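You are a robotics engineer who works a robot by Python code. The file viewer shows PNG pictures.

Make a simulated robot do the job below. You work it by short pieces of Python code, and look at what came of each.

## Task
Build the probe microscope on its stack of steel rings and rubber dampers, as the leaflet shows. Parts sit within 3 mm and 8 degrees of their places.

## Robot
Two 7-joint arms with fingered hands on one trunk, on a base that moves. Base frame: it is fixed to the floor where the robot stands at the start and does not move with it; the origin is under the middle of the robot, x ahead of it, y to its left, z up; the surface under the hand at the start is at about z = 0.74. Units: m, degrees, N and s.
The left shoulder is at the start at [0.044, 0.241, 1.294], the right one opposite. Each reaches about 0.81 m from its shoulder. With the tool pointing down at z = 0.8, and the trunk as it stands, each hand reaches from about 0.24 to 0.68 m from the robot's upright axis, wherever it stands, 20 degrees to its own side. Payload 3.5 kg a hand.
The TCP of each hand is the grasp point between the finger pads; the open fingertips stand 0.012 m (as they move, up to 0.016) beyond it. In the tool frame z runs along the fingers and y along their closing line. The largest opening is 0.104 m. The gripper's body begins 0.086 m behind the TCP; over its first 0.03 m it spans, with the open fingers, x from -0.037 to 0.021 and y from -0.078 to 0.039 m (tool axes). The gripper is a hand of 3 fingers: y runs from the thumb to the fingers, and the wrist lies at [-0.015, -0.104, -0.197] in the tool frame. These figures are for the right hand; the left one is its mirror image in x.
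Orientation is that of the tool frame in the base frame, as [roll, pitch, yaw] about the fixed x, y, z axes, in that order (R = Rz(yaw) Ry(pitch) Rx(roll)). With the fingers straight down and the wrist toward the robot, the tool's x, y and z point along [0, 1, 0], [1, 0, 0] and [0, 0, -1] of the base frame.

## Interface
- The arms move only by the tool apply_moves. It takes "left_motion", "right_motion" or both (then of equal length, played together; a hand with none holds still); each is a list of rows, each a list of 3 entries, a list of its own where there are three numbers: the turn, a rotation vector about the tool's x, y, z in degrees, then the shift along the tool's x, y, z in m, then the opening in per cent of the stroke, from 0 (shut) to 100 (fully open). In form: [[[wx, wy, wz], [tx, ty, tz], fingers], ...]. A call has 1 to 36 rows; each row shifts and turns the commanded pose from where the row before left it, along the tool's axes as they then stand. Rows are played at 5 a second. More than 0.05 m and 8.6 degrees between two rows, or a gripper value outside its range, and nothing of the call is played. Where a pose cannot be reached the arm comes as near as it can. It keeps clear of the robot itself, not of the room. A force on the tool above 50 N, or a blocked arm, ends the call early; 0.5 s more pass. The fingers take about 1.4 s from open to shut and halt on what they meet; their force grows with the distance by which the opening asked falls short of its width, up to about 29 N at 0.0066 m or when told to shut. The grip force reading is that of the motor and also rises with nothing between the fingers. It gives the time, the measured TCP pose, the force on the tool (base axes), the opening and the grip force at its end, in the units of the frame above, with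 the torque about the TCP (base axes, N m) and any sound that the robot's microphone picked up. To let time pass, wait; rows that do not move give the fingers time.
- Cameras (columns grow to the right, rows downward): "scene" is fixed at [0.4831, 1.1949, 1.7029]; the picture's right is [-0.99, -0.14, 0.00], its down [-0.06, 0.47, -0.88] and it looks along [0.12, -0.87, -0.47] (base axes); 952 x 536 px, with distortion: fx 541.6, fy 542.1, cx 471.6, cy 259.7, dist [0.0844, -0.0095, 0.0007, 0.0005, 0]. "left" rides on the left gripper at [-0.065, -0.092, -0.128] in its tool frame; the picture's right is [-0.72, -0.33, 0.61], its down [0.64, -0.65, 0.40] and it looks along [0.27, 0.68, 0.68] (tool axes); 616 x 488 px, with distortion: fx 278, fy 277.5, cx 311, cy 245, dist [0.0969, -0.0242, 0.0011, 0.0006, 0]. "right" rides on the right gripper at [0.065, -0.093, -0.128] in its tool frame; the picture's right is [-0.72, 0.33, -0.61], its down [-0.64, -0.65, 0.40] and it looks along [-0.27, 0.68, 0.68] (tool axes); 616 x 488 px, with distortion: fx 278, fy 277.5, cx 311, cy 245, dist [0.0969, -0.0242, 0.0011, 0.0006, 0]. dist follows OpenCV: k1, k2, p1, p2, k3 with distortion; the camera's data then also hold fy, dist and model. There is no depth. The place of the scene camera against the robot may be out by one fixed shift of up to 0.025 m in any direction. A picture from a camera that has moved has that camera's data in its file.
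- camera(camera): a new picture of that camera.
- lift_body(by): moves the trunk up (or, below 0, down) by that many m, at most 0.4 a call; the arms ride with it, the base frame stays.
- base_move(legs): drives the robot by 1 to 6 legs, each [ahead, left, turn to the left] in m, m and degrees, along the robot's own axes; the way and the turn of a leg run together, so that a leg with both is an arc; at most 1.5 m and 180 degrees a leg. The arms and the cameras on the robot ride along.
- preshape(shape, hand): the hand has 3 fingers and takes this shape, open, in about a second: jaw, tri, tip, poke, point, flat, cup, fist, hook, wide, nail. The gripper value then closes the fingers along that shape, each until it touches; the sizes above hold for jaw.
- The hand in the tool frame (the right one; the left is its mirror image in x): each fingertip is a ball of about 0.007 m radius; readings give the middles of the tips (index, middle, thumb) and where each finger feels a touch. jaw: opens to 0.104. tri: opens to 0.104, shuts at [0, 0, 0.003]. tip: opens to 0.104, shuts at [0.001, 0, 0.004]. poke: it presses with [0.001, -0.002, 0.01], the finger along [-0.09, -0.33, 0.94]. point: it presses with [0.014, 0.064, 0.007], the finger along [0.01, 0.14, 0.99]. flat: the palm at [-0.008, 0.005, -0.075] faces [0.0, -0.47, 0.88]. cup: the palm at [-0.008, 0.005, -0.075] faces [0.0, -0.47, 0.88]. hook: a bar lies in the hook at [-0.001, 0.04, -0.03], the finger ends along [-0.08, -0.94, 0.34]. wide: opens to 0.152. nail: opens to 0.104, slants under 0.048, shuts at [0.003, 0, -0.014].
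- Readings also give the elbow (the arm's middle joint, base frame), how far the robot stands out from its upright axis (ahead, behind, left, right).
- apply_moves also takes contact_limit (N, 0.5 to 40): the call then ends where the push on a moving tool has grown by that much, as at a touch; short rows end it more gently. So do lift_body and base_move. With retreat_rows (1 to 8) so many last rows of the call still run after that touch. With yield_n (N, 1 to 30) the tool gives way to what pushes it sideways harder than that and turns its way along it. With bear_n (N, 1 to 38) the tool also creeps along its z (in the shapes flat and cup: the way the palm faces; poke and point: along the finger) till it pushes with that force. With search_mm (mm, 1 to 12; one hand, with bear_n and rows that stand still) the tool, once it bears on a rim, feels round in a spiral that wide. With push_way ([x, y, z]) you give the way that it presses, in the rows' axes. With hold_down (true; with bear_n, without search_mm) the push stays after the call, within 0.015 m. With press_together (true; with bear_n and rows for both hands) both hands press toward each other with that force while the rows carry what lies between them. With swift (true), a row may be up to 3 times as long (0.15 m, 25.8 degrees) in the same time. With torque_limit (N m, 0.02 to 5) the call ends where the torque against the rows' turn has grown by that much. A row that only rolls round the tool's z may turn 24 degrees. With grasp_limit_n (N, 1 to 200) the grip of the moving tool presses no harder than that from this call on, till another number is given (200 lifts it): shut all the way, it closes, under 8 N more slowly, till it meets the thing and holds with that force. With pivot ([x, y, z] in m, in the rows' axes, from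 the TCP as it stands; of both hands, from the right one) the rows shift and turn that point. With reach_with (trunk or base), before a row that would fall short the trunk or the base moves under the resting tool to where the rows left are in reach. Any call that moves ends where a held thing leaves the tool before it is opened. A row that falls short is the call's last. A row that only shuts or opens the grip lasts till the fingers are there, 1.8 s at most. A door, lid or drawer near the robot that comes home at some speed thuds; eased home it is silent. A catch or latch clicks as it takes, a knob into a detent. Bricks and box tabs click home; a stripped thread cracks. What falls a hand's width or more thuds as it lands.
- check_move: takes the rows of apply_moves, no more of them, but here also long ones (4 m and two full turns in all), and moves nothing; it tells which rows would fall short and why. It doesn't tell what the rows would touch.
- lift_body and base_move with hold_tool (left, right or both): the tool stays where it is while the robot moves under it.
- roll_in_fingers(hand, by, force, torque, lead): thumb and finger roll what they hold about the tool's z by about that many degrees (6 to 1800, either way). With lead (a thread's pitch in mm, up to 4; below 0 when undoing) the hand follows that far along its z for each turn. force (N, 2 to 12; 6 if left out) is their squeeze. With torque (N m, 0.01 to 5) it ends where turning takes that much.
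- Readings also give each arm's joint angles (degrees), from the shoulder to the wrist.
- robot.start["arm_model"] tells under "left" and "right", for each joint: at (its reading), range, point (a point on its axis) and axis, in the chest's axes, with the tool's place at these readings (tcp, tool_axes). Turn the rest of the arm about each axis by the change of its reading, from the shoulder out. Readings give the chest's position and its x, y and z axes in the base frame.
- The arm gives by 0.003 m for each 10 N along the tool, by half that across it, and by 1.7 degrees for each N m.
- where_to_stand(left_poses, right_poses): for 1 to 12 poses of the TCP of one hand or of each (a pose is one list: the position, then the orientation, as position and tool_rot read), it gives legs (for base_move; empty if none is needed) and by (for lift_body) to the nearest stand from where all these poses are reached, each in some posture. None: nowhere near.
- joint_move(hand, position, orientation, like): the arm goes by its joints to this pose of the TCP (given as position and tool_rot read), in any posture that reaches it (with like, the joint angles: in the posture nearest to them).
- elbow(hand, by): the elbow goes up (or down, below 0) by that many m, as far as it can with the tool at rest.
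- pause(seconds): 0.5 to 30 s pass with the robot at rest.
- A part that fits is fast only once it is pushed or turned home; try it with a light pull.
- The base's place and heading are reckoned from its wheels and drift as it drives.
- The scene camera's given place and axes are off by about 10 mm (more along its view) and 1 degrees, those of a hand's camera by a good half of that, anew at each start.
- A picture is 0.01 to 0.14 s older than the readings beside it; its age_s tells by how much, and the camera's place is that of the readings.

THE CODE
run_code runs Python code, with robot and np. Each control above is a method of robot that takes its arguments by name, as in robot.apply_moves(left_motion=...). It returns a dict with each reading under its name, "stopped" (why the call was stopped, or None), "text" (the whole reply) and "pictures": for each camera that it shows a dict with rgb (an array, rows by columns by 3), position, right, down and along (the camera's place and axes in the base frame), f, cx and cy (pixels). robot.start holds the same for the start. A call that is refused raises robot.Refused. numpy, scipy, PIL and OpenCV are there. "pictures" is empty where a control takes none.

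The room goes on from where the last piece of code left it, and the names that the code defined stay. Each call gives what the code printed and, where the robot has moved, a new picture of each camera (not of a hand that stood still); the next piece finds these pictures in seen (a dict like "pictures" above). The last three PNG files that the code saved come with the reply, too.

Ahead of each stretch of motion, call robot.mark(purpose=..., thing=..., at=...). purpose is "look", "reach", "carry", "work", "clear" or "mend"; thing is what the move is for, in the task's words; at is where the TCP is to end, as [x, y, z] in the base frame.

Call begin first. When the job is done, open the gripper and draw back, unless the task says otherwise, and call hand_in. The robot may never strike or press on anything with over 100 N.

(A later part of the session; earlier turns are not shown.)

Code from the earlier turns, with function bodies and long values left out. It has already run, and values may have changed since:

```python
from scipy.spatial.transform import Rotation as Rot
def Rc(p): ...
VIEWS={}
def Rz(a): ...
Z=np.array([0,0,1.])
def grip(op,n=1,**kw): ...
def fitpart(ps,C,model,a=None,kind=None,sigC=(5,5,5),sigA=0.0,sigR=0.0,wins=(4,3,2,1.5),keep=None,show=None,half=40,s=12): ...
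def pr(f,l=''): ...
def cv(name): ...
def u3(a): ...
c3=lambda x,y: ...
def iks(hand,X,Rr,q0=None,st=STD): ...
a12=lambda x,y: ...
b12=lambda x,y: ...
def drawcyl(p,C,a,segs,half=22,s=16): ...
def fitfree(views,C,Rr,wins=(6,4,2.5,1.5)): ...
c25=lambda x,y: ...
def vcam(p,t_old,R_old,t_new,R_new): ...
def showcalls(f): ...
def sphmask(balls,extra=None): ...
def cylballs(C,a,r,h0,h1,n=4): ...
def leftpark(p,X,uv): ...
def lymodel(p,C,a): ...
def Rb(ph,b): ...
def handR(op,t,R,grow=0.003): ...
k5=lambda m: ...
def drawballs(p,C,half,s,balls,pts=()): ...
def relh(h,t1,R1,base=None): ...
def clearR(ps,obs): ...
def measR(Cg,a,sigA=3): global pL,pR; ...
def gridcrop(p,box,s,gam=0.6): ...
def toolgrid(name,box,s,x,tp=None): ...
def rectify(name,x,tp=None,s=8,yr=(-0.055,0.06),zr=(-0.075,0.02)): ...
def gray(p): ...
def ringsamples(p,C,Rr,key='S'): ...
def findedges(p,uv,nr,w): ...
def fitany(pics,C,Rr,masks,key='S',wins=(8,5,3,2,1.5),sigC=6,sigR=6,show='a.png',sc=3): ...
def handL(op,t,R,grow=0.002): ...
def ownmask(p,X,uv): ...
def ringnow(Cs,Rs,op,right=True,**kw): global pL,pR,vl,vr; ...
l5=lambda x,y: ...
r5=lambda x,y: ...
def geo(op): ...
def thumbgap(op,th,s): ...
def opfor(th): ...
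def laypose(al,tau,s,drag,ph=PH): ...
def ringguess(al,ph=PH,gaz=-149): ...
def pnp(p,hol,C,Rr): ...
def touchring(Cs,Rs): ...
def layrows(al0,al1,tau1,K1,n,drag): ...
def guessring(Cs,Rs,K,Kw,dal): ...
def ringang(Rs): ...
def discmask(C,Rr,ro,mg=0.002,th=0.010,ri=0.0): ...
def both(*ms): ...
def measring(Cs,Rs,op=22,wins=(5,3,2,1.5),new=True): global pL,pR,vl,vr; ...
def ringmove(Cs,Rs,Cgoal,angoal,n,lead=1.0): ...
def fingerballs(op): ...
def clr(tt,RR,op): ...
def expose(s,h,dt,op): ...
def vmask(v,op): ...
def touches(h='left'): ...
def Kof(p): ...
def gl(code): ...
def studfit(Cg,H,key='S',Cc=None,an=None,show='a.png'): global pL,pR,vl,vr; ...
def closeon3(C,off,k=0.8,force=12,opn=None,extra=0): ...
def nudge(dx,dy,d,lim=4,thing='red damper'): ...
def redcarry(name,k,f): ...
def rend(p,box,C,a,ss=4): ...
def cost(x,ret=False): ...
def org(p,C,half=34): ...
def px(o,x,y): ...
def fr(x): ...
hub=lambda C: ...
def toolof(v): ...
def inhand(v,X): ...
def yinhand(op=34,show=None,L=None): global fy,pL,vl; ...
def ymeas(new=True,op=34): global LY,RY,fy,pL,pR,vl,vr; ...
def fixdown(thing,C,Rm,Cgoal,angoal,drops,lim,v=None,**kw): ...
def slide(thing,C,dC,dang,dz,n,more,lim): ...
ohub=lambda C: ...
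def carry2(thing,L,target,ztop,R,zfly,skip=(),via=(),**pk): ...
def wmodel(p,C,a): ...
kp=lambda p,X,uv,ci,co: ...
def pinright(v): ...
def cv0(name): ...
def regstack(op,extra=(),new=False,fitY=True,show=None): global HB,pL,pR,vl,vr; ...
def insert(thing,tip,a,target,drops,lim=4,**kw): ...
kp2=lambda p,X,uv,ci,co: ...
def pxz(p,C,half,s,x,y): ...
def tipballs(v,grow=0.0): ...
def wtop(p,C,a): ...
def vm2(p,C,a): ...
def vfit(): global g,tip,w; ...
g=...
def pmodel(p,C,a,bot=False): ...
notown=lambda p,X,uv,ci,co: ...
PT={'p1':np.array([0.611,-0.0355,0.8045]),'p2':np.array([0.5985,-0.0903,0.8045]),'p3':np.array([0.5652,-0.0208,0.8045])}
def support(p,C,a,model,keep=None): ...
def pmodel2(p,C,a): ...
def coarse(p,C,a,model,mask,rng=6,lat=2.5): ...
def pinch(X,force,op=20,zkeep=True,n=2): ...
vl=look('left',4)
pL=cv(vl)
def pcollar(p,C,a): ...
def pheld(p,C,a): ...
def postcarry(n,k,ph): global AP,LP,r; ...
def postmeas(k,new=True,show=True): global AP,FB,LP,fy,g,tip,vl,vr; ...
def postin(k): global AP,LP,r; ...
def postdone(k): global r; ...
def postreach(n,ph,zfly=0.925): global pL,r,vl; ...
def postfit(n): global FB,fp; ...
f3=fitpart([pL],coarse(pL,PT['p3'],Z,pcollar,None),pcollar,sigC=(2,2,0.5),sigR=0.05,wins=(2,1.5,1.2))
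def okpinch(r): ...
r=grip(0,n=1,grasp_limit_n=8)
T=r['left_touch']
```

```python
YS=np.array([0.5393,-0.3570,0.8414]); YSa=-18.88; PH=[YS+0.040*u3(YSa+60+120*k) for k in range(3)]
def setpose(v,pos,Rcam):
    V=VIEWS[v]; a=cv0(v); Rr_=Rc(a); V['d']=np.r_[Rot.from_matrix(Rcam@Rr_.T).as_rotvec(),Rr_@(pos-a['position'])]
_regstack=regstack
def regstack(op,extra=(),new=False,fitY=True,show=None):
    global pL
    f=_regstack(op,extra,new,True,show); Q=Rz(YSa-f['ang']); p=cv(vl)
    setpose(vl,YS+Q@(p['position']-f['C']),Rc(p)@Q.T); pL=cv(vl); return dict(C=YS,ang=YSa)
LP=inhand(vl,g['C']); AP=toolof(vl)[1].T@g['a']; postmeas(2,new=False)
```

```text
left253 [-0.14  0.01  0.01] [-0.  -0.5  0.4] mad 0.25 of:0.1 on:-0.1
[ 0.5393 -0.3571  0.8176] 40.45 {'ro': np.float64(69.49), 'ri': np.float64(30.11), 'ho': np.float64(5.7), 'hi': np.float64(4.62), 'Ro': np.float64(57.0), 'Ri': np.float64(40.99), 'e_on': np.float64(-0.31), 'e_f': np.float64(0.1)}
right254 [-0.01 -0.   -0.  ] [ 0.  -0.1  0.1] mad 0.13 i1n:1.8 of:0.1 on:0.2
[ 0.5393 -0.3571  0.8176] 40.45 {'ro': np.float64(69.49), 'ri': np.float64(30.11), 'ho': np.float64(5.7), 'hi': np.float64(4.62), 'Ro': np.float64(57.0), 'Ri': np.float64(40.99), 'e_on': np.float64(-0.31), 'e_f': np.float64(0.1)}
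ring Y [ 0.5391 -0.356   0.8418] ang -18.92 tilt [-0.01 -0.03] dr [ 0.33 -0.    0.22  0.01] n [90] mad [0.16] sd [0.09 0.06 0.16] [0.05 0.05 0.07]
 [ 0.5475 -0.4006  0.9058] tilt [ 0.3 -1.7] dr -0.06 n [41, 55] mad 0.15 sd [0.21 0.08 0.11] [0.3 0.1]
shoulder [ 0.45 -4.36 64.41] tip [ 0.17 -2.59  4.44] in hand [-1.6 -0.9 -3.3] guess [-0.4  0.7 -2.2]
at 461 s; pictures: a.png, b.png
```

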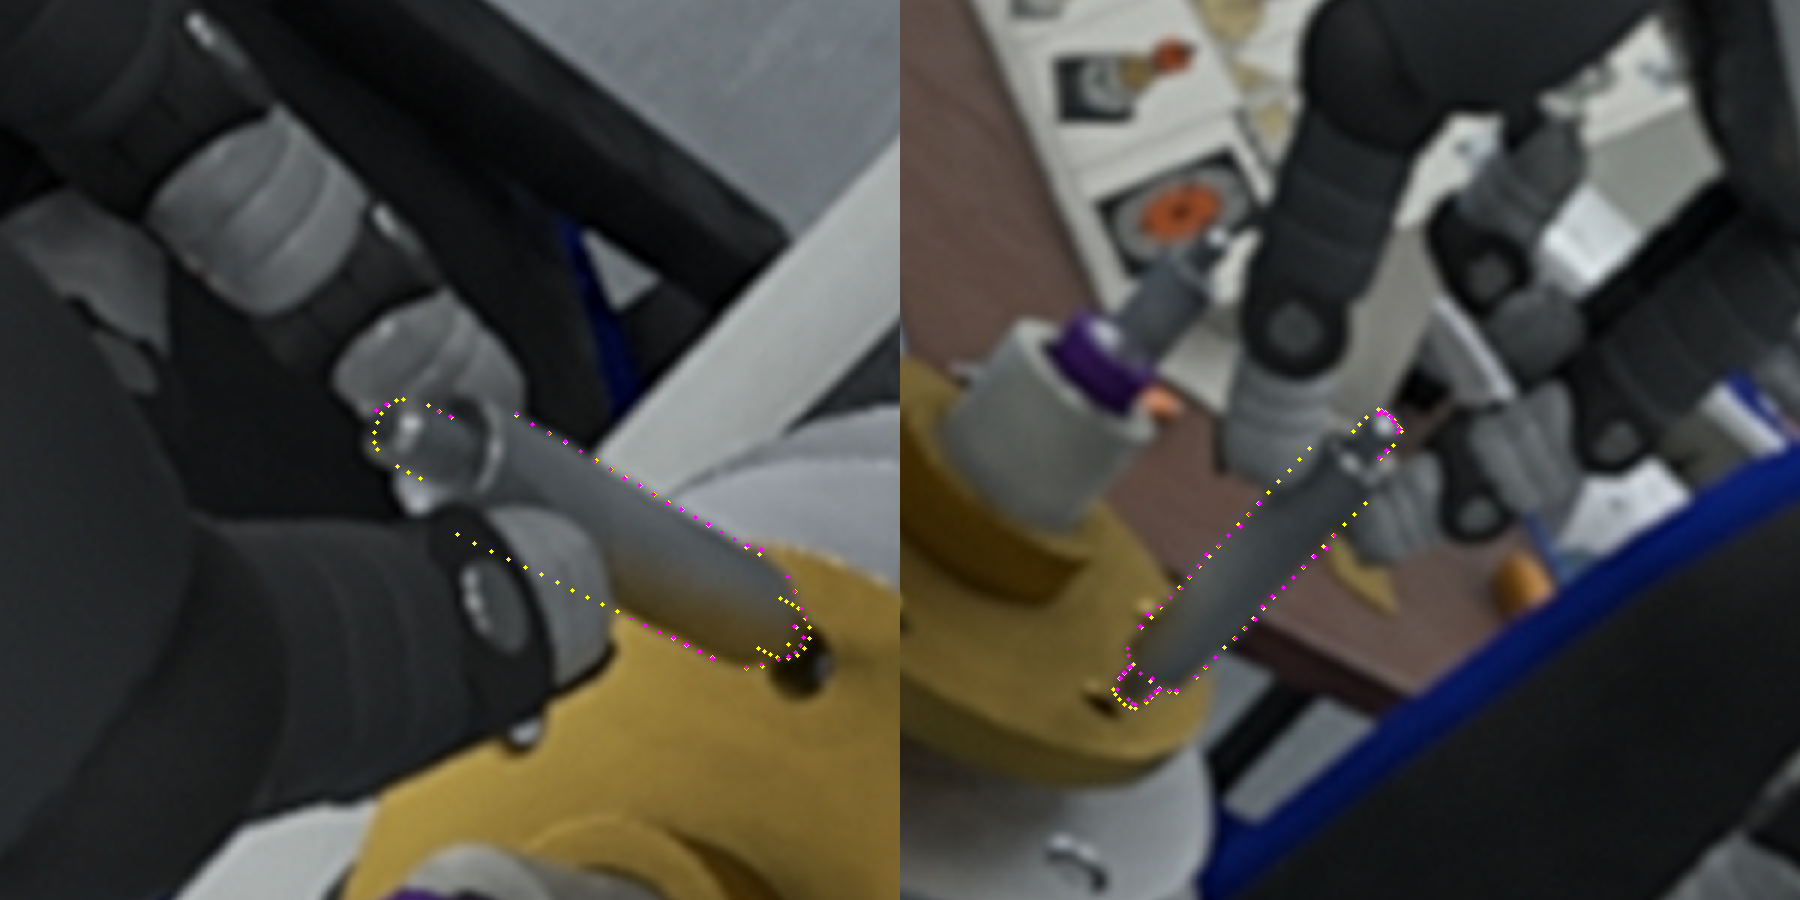

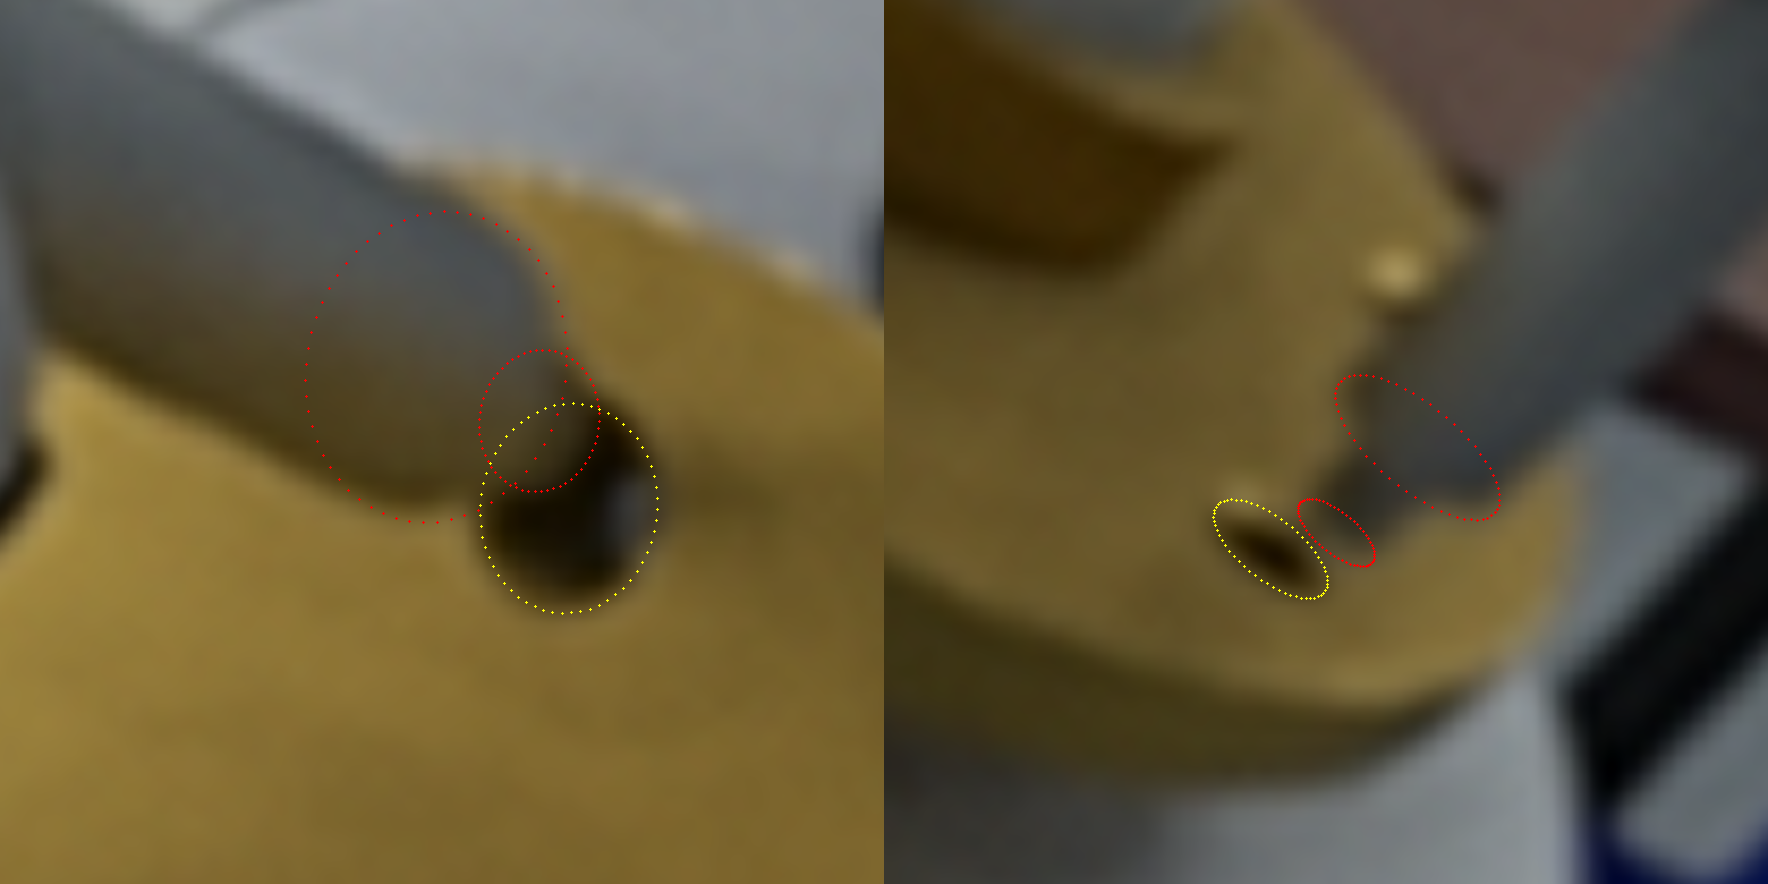

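```python
tip=PH[2]+np.array([0.0004,-0.00245,0.0043]); g['a']=g['a']+[0.004,0,0]; g['a']/=np.linalg.norm(g['a'])
postin(2)
```

```text
t=462.5 left stop=None pos=[ 0.5469 -0.3951  0.8895] rot=[177.1, 1.4, 63.6] err=[-1.2  0.5  1.8] [-0.   0.3  0. ] F=[-0.4, -0.1, 1.8] M=[0.01, -0.02, 0.01] open=0.0104 grip=4.3
   tips [[-0.0011, 0.0095, 0.0038], [0.0085, -0.0028, -0.0547], [-0.0013, -0.0139, 0.0018]] q [75.0, 25.3, -74.3, 93.0, 32.2, -79.3, 69.6] chest [0.0226, -0.1958, 1.175]
   > left_touch: [[-0.002, 0.0034, 0.0035], -, [-0.0016, -0.0066, 0.0019]]
left255 [-0.24  0.1  -0.02] [-0.5 -0.9  0.5] mad 0.28 of:-0.1 on:-0.0
[ 0.5393 -0.3571  0.8176] 40.45 {'ro': np.float64(69.49), 'ri': np.float64(30.11), 'ho': np.float64(5.7), 'hi': np.float64(4.62), 'Ro': np.float64(57.0), 'Ri': np.float64(40.99), 'e_on': np.float64(-0.31), 'e_f': np.float64(0.1)}
right256 [-0.02 -0.   -0.01] [ 0.  -0.2  0. ] mad 0.16 i1n:1.8 of:0.1 on:0.1
[ 0.5393 -0.3571  0.8176] 40.45 {'ro': np.float64(69.49), 'ri': np.float64(30.11), 'ho': np.float64(5.7), 'hi': np.float64(4.62), 'Ro': np.float64(57.0), 'Ri': np.float64(40.99), 'e_on': np.float64(-0.31), 'e_f': np.float64(0.1)}
ring Y [ 0.539  -0.3563  0.8415] ang -19.05 tilt [ 0.   -0.01] dr [ 0.12 -0.    0.23  0.3 ] n [80] mad [0.16] sd [0.08 0.06 0.15] [0.05 0.05 0.08]
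 [ 0.5464 -0.3963  0.8909] tilt [ 0.4 -0. ] dr -0.04 n [36, 34] mad 0.09 sd [0.18 0.07 0.17] [0.3 0.1]
shoulder [-0.66 -0.   49.52] tip [ -1.05   0.04 -10.48] in hand [-1.9 -1.2 -2.5] guess [-1.6 -0.9 -3.3]
at 463 s; pictures: scene, left, a.png, b.png
```

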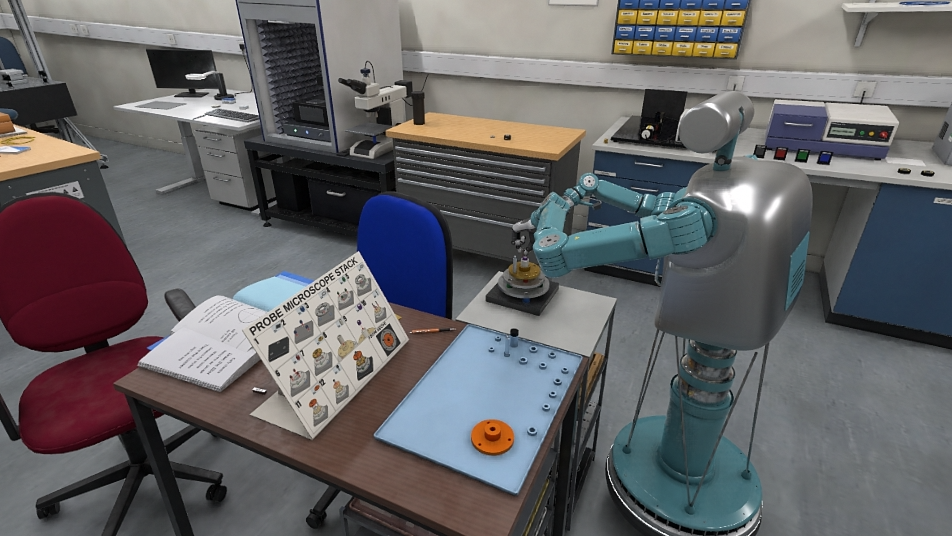

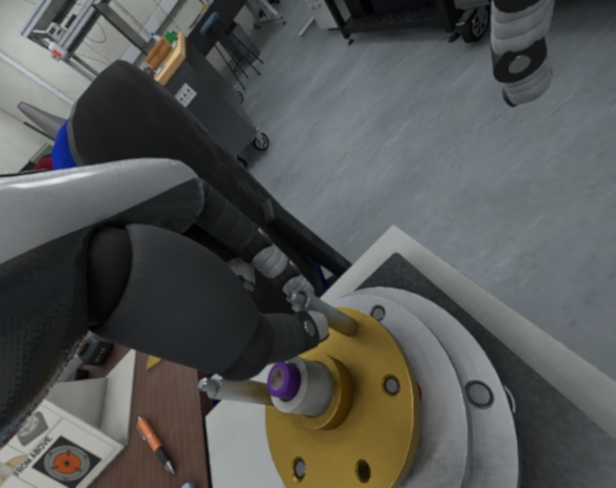

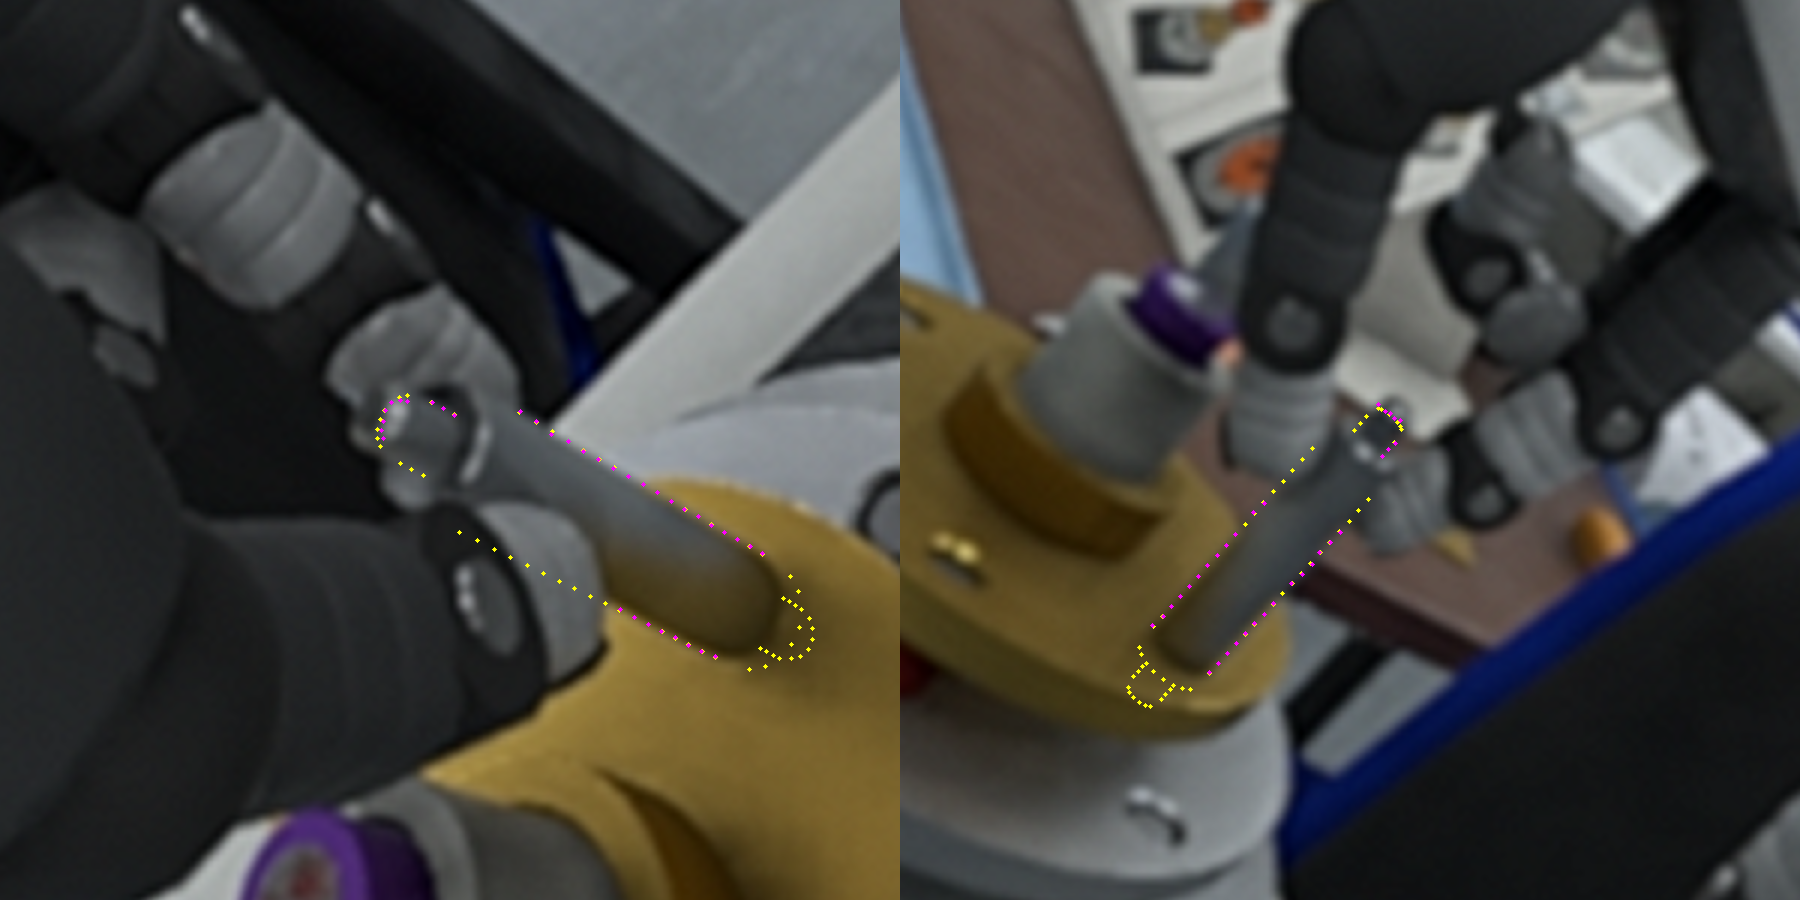

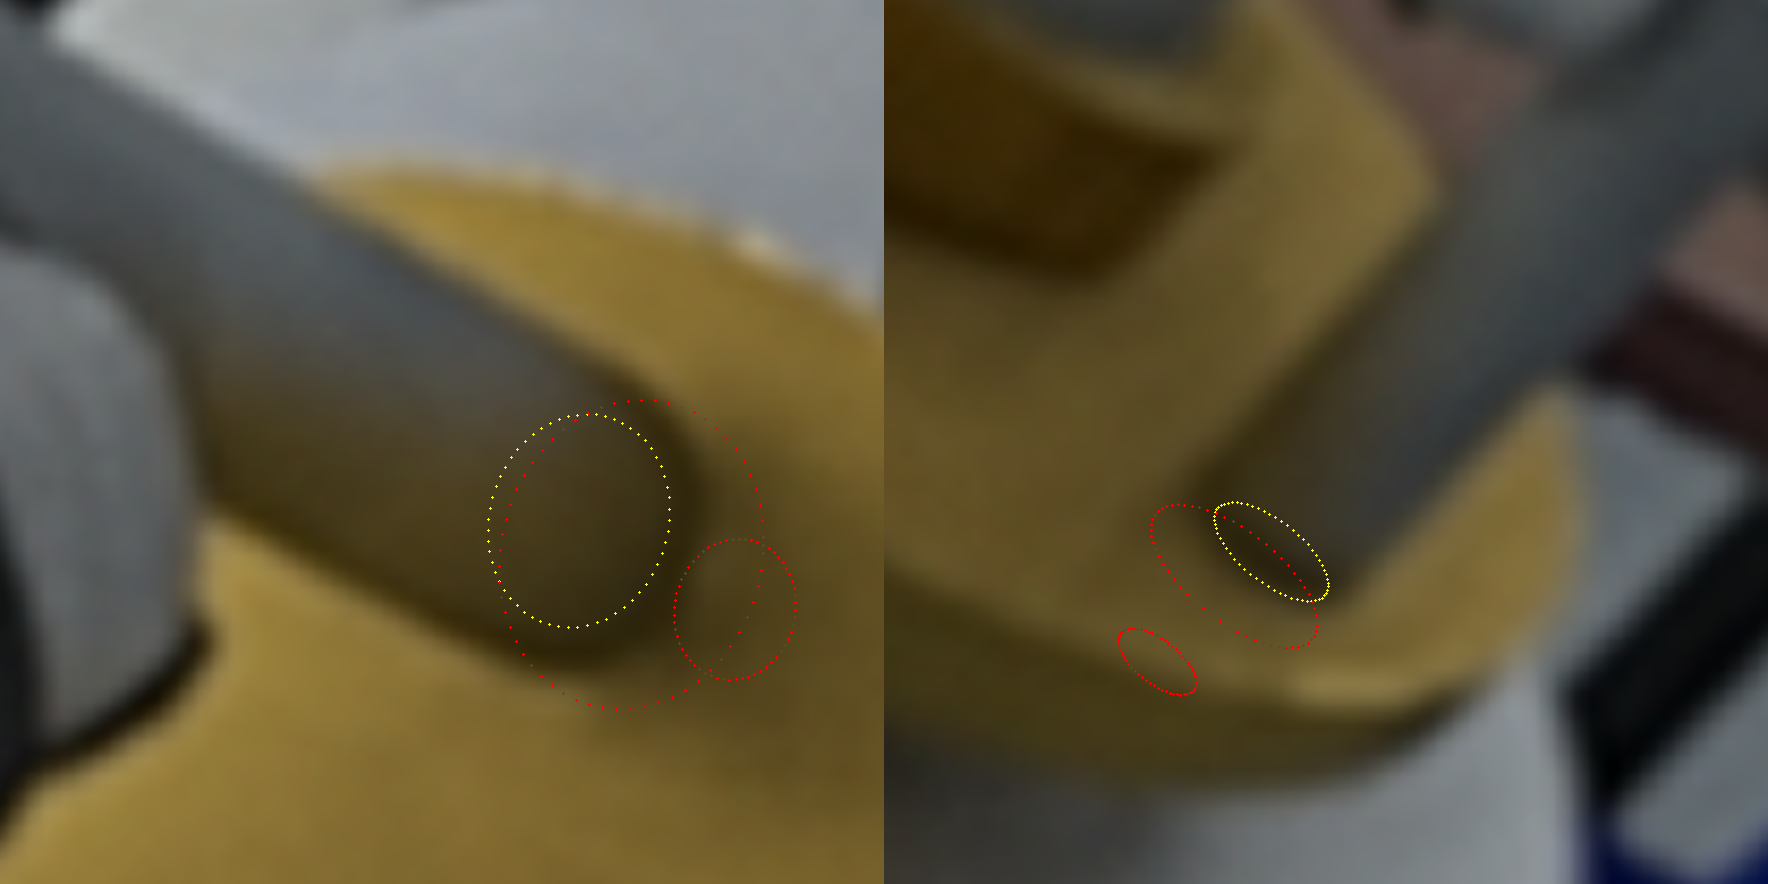

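```python
postdone(2); postreach('p3',-45,0.928)
```

```text
16 rows, clearance [(6.9, 'P2'), (11.2, 'W2'), (13.2, 'V2'), (16.2, 'P0')]
t=467.6 left stop=None pos=[ 0.56   -0.02    0.8018] rot=[178.0, -0.2, 45.9] err=[-2.3  2.4  0.9] [ 0.1 -0.1  0.3] F=[-1.2, 0.4, -0.5] M=[-0.02, -0.01, -0.01] open=0.0305 grip=0.0
   tips [[0.0005, 0.0225, 0.0043], [0.0092, -0.0031, -0.0464], [0.0001, -0.0224, 0.0032]] q [51.6, 89.9, -78.8, 112.0, 50.6, -20.5, 32.7] chest [0.0229, -0.1959, 1.1746]
coarse [1939.6   -1.5    0.3]
p3 [ 0.562  -0.0213  0.8042] tilt [-0. -0.] dr -0.04 n [47] mad 0.1 sd [0.48 0.09 0.44] [0. 0.]
[1.  3.2 5. ] tool z 0.801 0.8018 0.8016
at 468 s; pictures: scene, left, a.png
```

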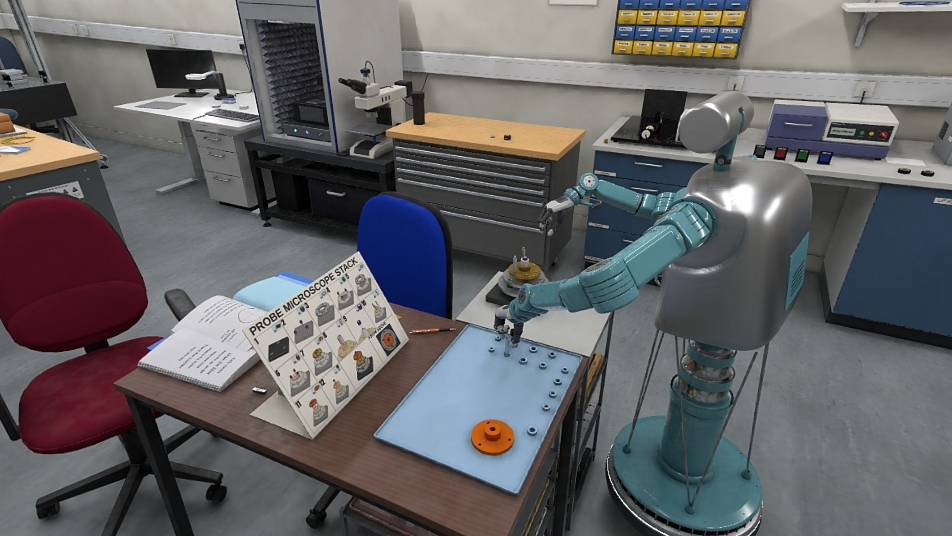

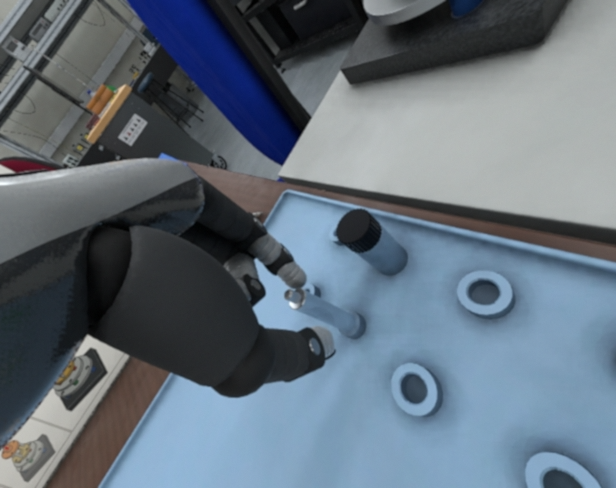

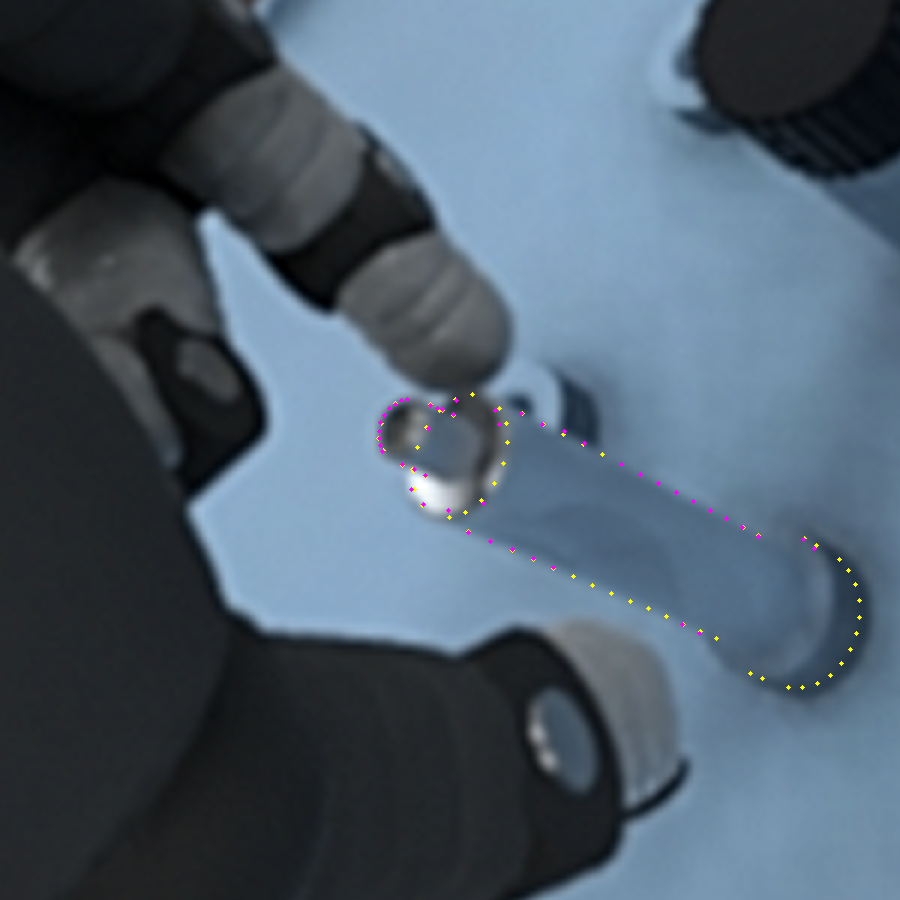

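```python
PINP=np.array([0.0017,0.0006,0.0042])
r=pinch(fp['C']-0.008*Z,8,n=3); T=r['left_touch']
if T[0] and T[2] and r['left_finger_force']>3 and abs(T[0][0]+T[2][0])/2<0.002:
    VIA=[[0.495,-0.27,0.922]]; postcarry('p3',1,-90)
    if not r['stopped']: LP=np.array([0.0,-0.001,-0.0040]); postmeas(1)
```

```text
shift [-0.7  2.6  0. ]
t=469.6 left stop=None pos=[ 0.5613 -0.0225  0.802 ] rot=[178.0, -0.2, 45.9] err=[-0.9  1.5  0.3] [ 0.  -0.1  0.1] F=[0.8, 0.0, 0.4] M=[-0.02, 0.0, 0.02] open=0.0067 grip=8.3
   tips [[-0.0006, 0.0087, 0.004], [0.0097, -0.0037, -0.0534], [-0.0005, -0.0133, 0.0033]] q [51.8, 89.4, -78.6, 111.9, 50.5, -21.0, 32.8] chest [0.0229, -0.1959, 1.1746]
   > left_mean force: [0.11, -0.28, 0.13]
   > left_touch: [[0.0002, 0.0037, 0.0038], -, [0.0006, -0.0068, 0.0033]]
17 [(15.7, 'V2'), (18.4, 'W2'), (21.0, 'k'), (34.9, 'P2')]
post clearance (np.float64(5.4), 'Y2')
t=473.5 left stop=None pos=[ 0.4978 -0.3438  0.904 ] rot=[177.7, 0.0, 0.8] err=[-2.5  1.3  1.1] [-0.3 -0.   0.2] F=[-0.4, 0.4, 0.2] M=[0.04, -0.02, -0.01] open=0.008 grip=3.4
   tips [[-0.0006, 0.0087, 0.004], [0.009, -0.0035, -0.0552], [-0.0013, -0.0129, 0.0035]] q [75.3, 42.3, -71.6, 98.9, 77.9, -55.5, -7.1] chest [0.0227, -0.1957, 1.1753]
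   > left_touch: [[0.0, 0.0038, 0.0041], -, [0.0004, -0.0071, 0.0031]]
left258 [ 0.07 -0.05 -0.03] [0.1 0.3 0.7] mad 0.22 of:0.3 on:0.0
[ 0.5393 -0.3571  0.8176] 40.45 {'ro': np.float64(69.49), 'ri': np.float64(30.11), 'ho': np.float64(5.7), 'hi': np.float64(4.62), 'Ro': np.float64(57.0), 'Ri': np.float64(40.99), 'e_on': np.float64(-0.31), 'e_f': np.float64(0.1)}
right259 [-0.02 -0.   -0.01] [ 0.  -0.2  0.1] mad 0.13 i1n:1.7 of:0.1 on:0.1
[ 0.5393 -0.3571  0.8176] 40.45 {'ro': np.float64(69.49), 'ri': np.float64(30.11), 'ho': np.float64(5.7), 'hi': np.float64(4.62), 'Ro': np.float64(57.0), 'Ri': np.float64(40.99), 'e_on': np.float64(-0.31), 'e_f': np.float64(0.1)}
ring Y [ 0.5397 -0.3571  0.8415] ang -19.13 tilt [-0.01 -0.  ] dr [0.37 0.   0.28 0.  ] n [79] mad [0.16] sd [0.1  0.1  0.17] [0.05 0.05 0.11]
 [ 0.5014 -0.343   0.9081] tilt [ 1.4 -0.4] dr -0.04 n [33, 51] mad 0.17 sd [0.09 0.09 0.08] [0.1 0.1]
shoulder [-0.05  1.06 66.74] tip [-1.56  1.43  6.76] in hand [ 2.8 -0.1 -4.2] guess [ 0. -1. -4.]
at 473 s; pictures: scene, left, a.png, b.png
```

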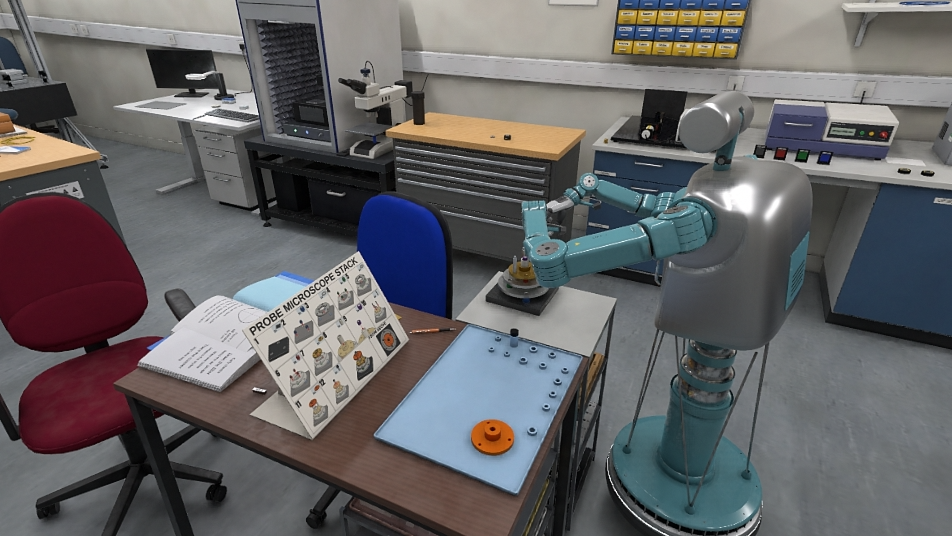

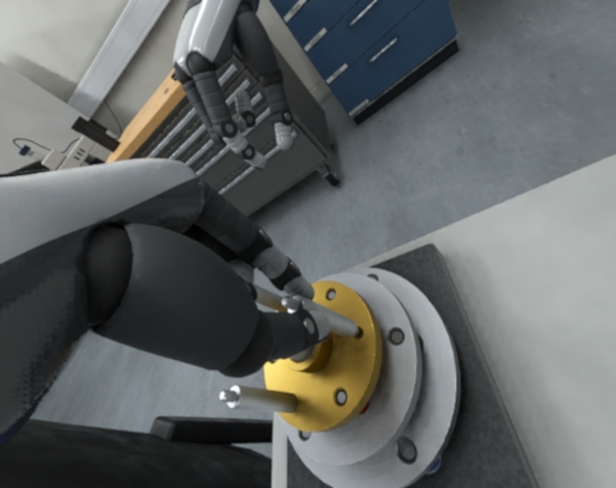

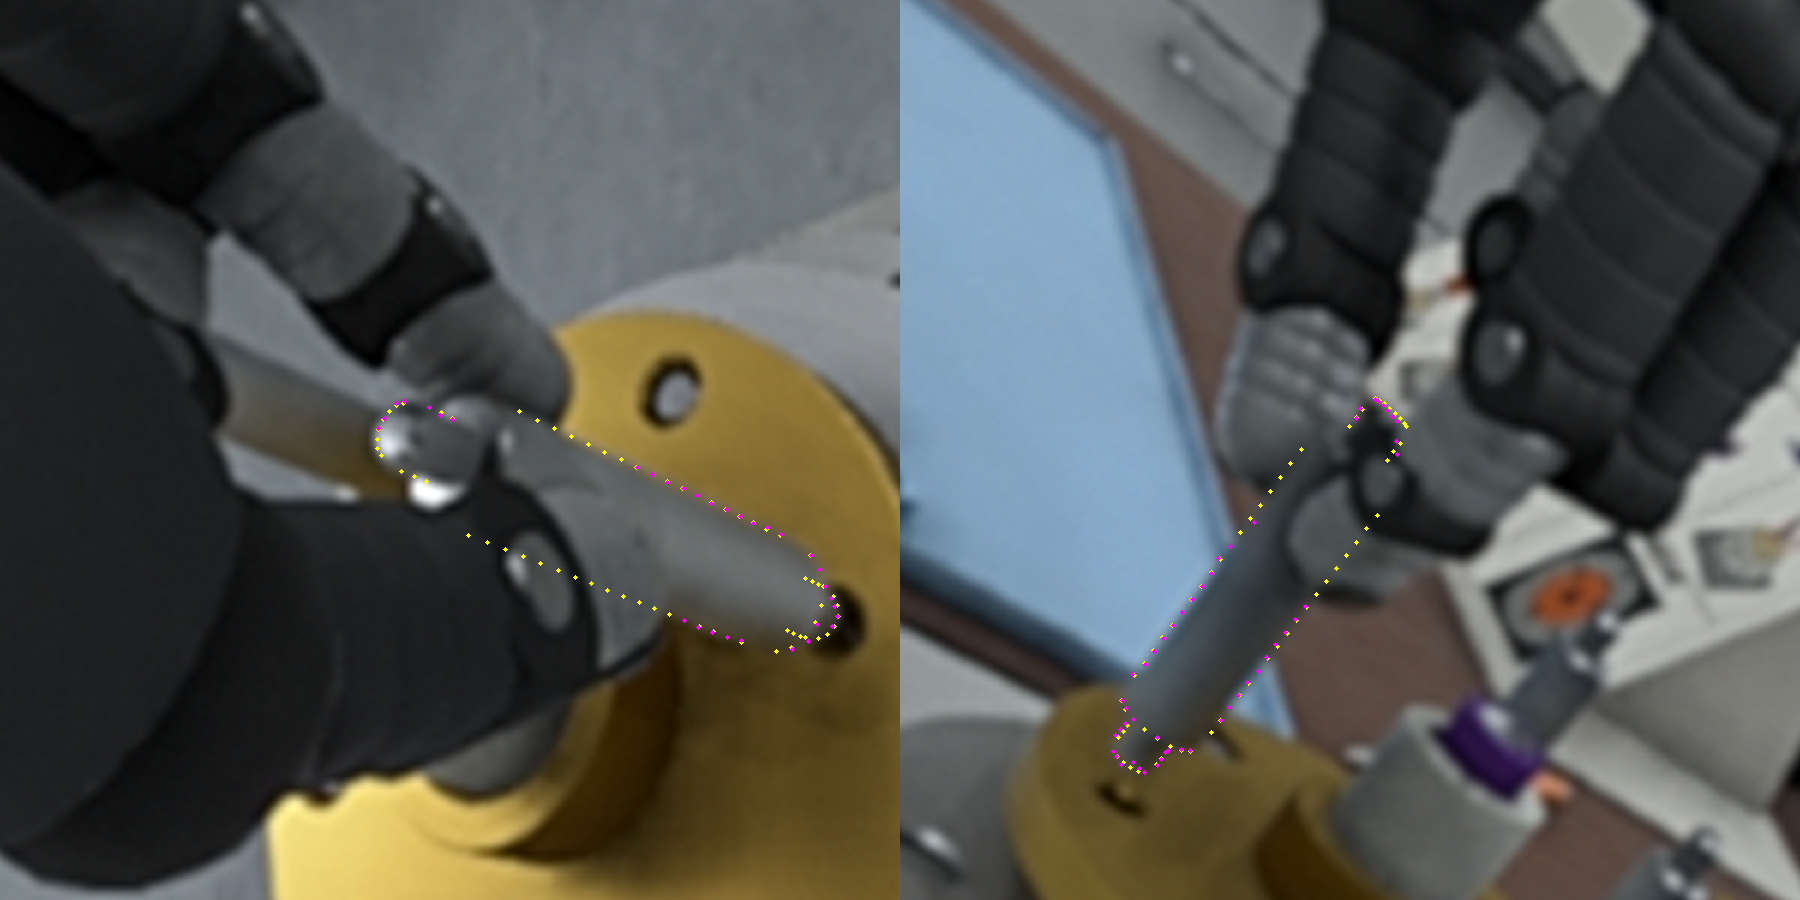

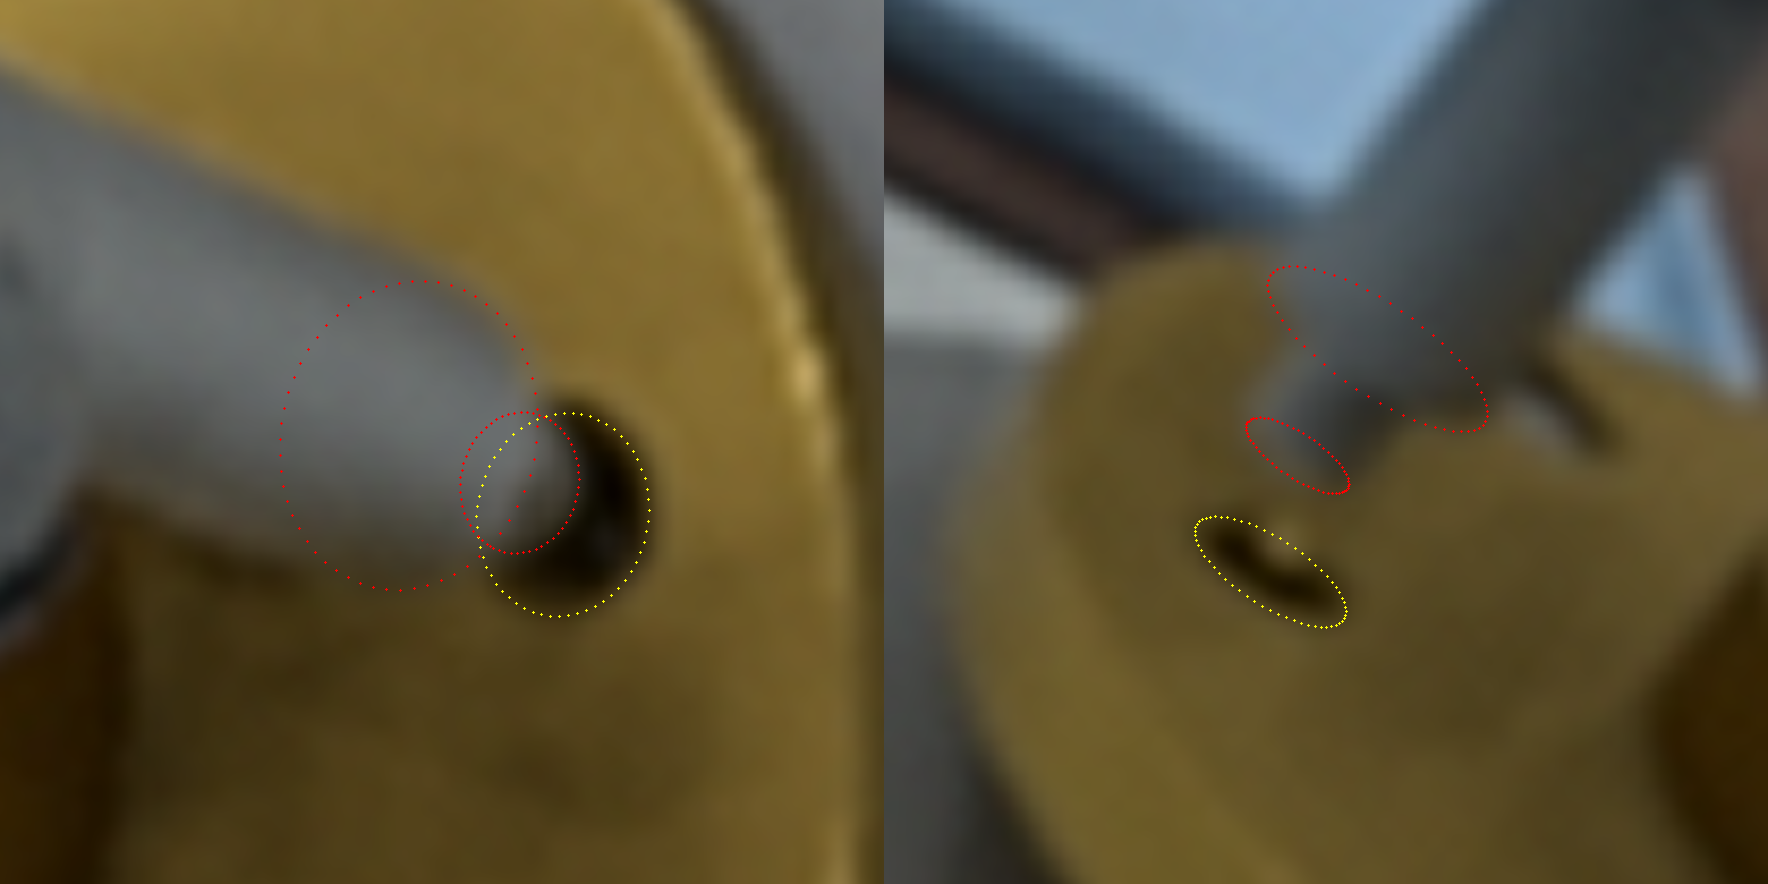

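```python
tip=PH[1]+np.array([-0.0014,0.0016,0.0066])
postin(1)
```

```text
t=475.6 left stop=stopped in row 7 (left hand): the force on the tool changed by as much as was asked; the commanded pose now lies on the row's line, as far along as the tool got pos=[ 0.4979 -0.3459  0.8889] rot=[177.8, -1.1, 0.7] err=[-0.7 -1.4  2.1] [ 0.4  0.2 -0.2] F=[0.2, 0.2, 0.8] M=[-0.02, -0.02, 0.0] open=0.0074 grip=4.6
   tips [[-0.0006, 0.0087, 0.004], [0.0091, -0.0028, -0.0554], [-0.0013, -0.0129, 0.0035]] q [73.9, 41.7, -72.3, 98.4, 75.2, -54.1, -7.0] chest [0.0226, -0.1957, 1.1753]
   > left_touch: [[-0.0005, 0.0044, 0.0031], -, [0.0013, -0.0067, 0.0031]]
left260 [ 0.03 -0.01 -0.03] [-0.1  0.1  0.4] mad 0.48 of:0.6 on:0.2
[ 0.5393 -0.3571  0.8176] 40.45 {'ro': np.float64(69.49), 'ri': np.float64(30.11), 'ho': np.float64(5.7), 'hi': np.float64(4.62), 'Ro': np.float64(57.0), 'Ri': np.float64(40.99), 'e_on': np.float64(-0.31), 'e_f': np.float64(0.1)}
right261 [-0.02  0.   -0.01] [-0.  -0.2  0. ] mad 0.14 i1n:1.9 of:0.1 on:0.1
[ 0.5393 -0.3571  0.8176] 40.45 {'ro': np.float64(69.49), 'ri': np.float64(30.11), 'ho': np.float64(5.7), 'hi': np.float64(4.62), 'Ro': np.float64(57.0), 'Ri': np.float64(40.99), 'e_on': np.float64(-0.31), 'e_f': np.float64(0.1)}
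ring Y [ 0.5401 -0.3569  0.8417] ang -19.5 tilt [-0.01 -0.01] dr [0.63 0.   0.3  0.  ] n [67] mad [0.2] sd [0.12 0.11 0.18] [0.05 0.05 0.13]
 [ 0.5022 -0.3453  0.8932] tilt [ 1.2 -0.8] dr -0.02 n [17, 32] mad 0.09 sd [0.1  0.12 0.19] [0.2 0.2]
shoulder [ 0.79 -1.23 51.85] tip [-0.46 -0.39 -8.13] in hand [ 3.7  0.4 -3.2] guess [ 2.8 -0.1 -4.2]
at 476 s; pictures: scene, left, a.png, b.png
```

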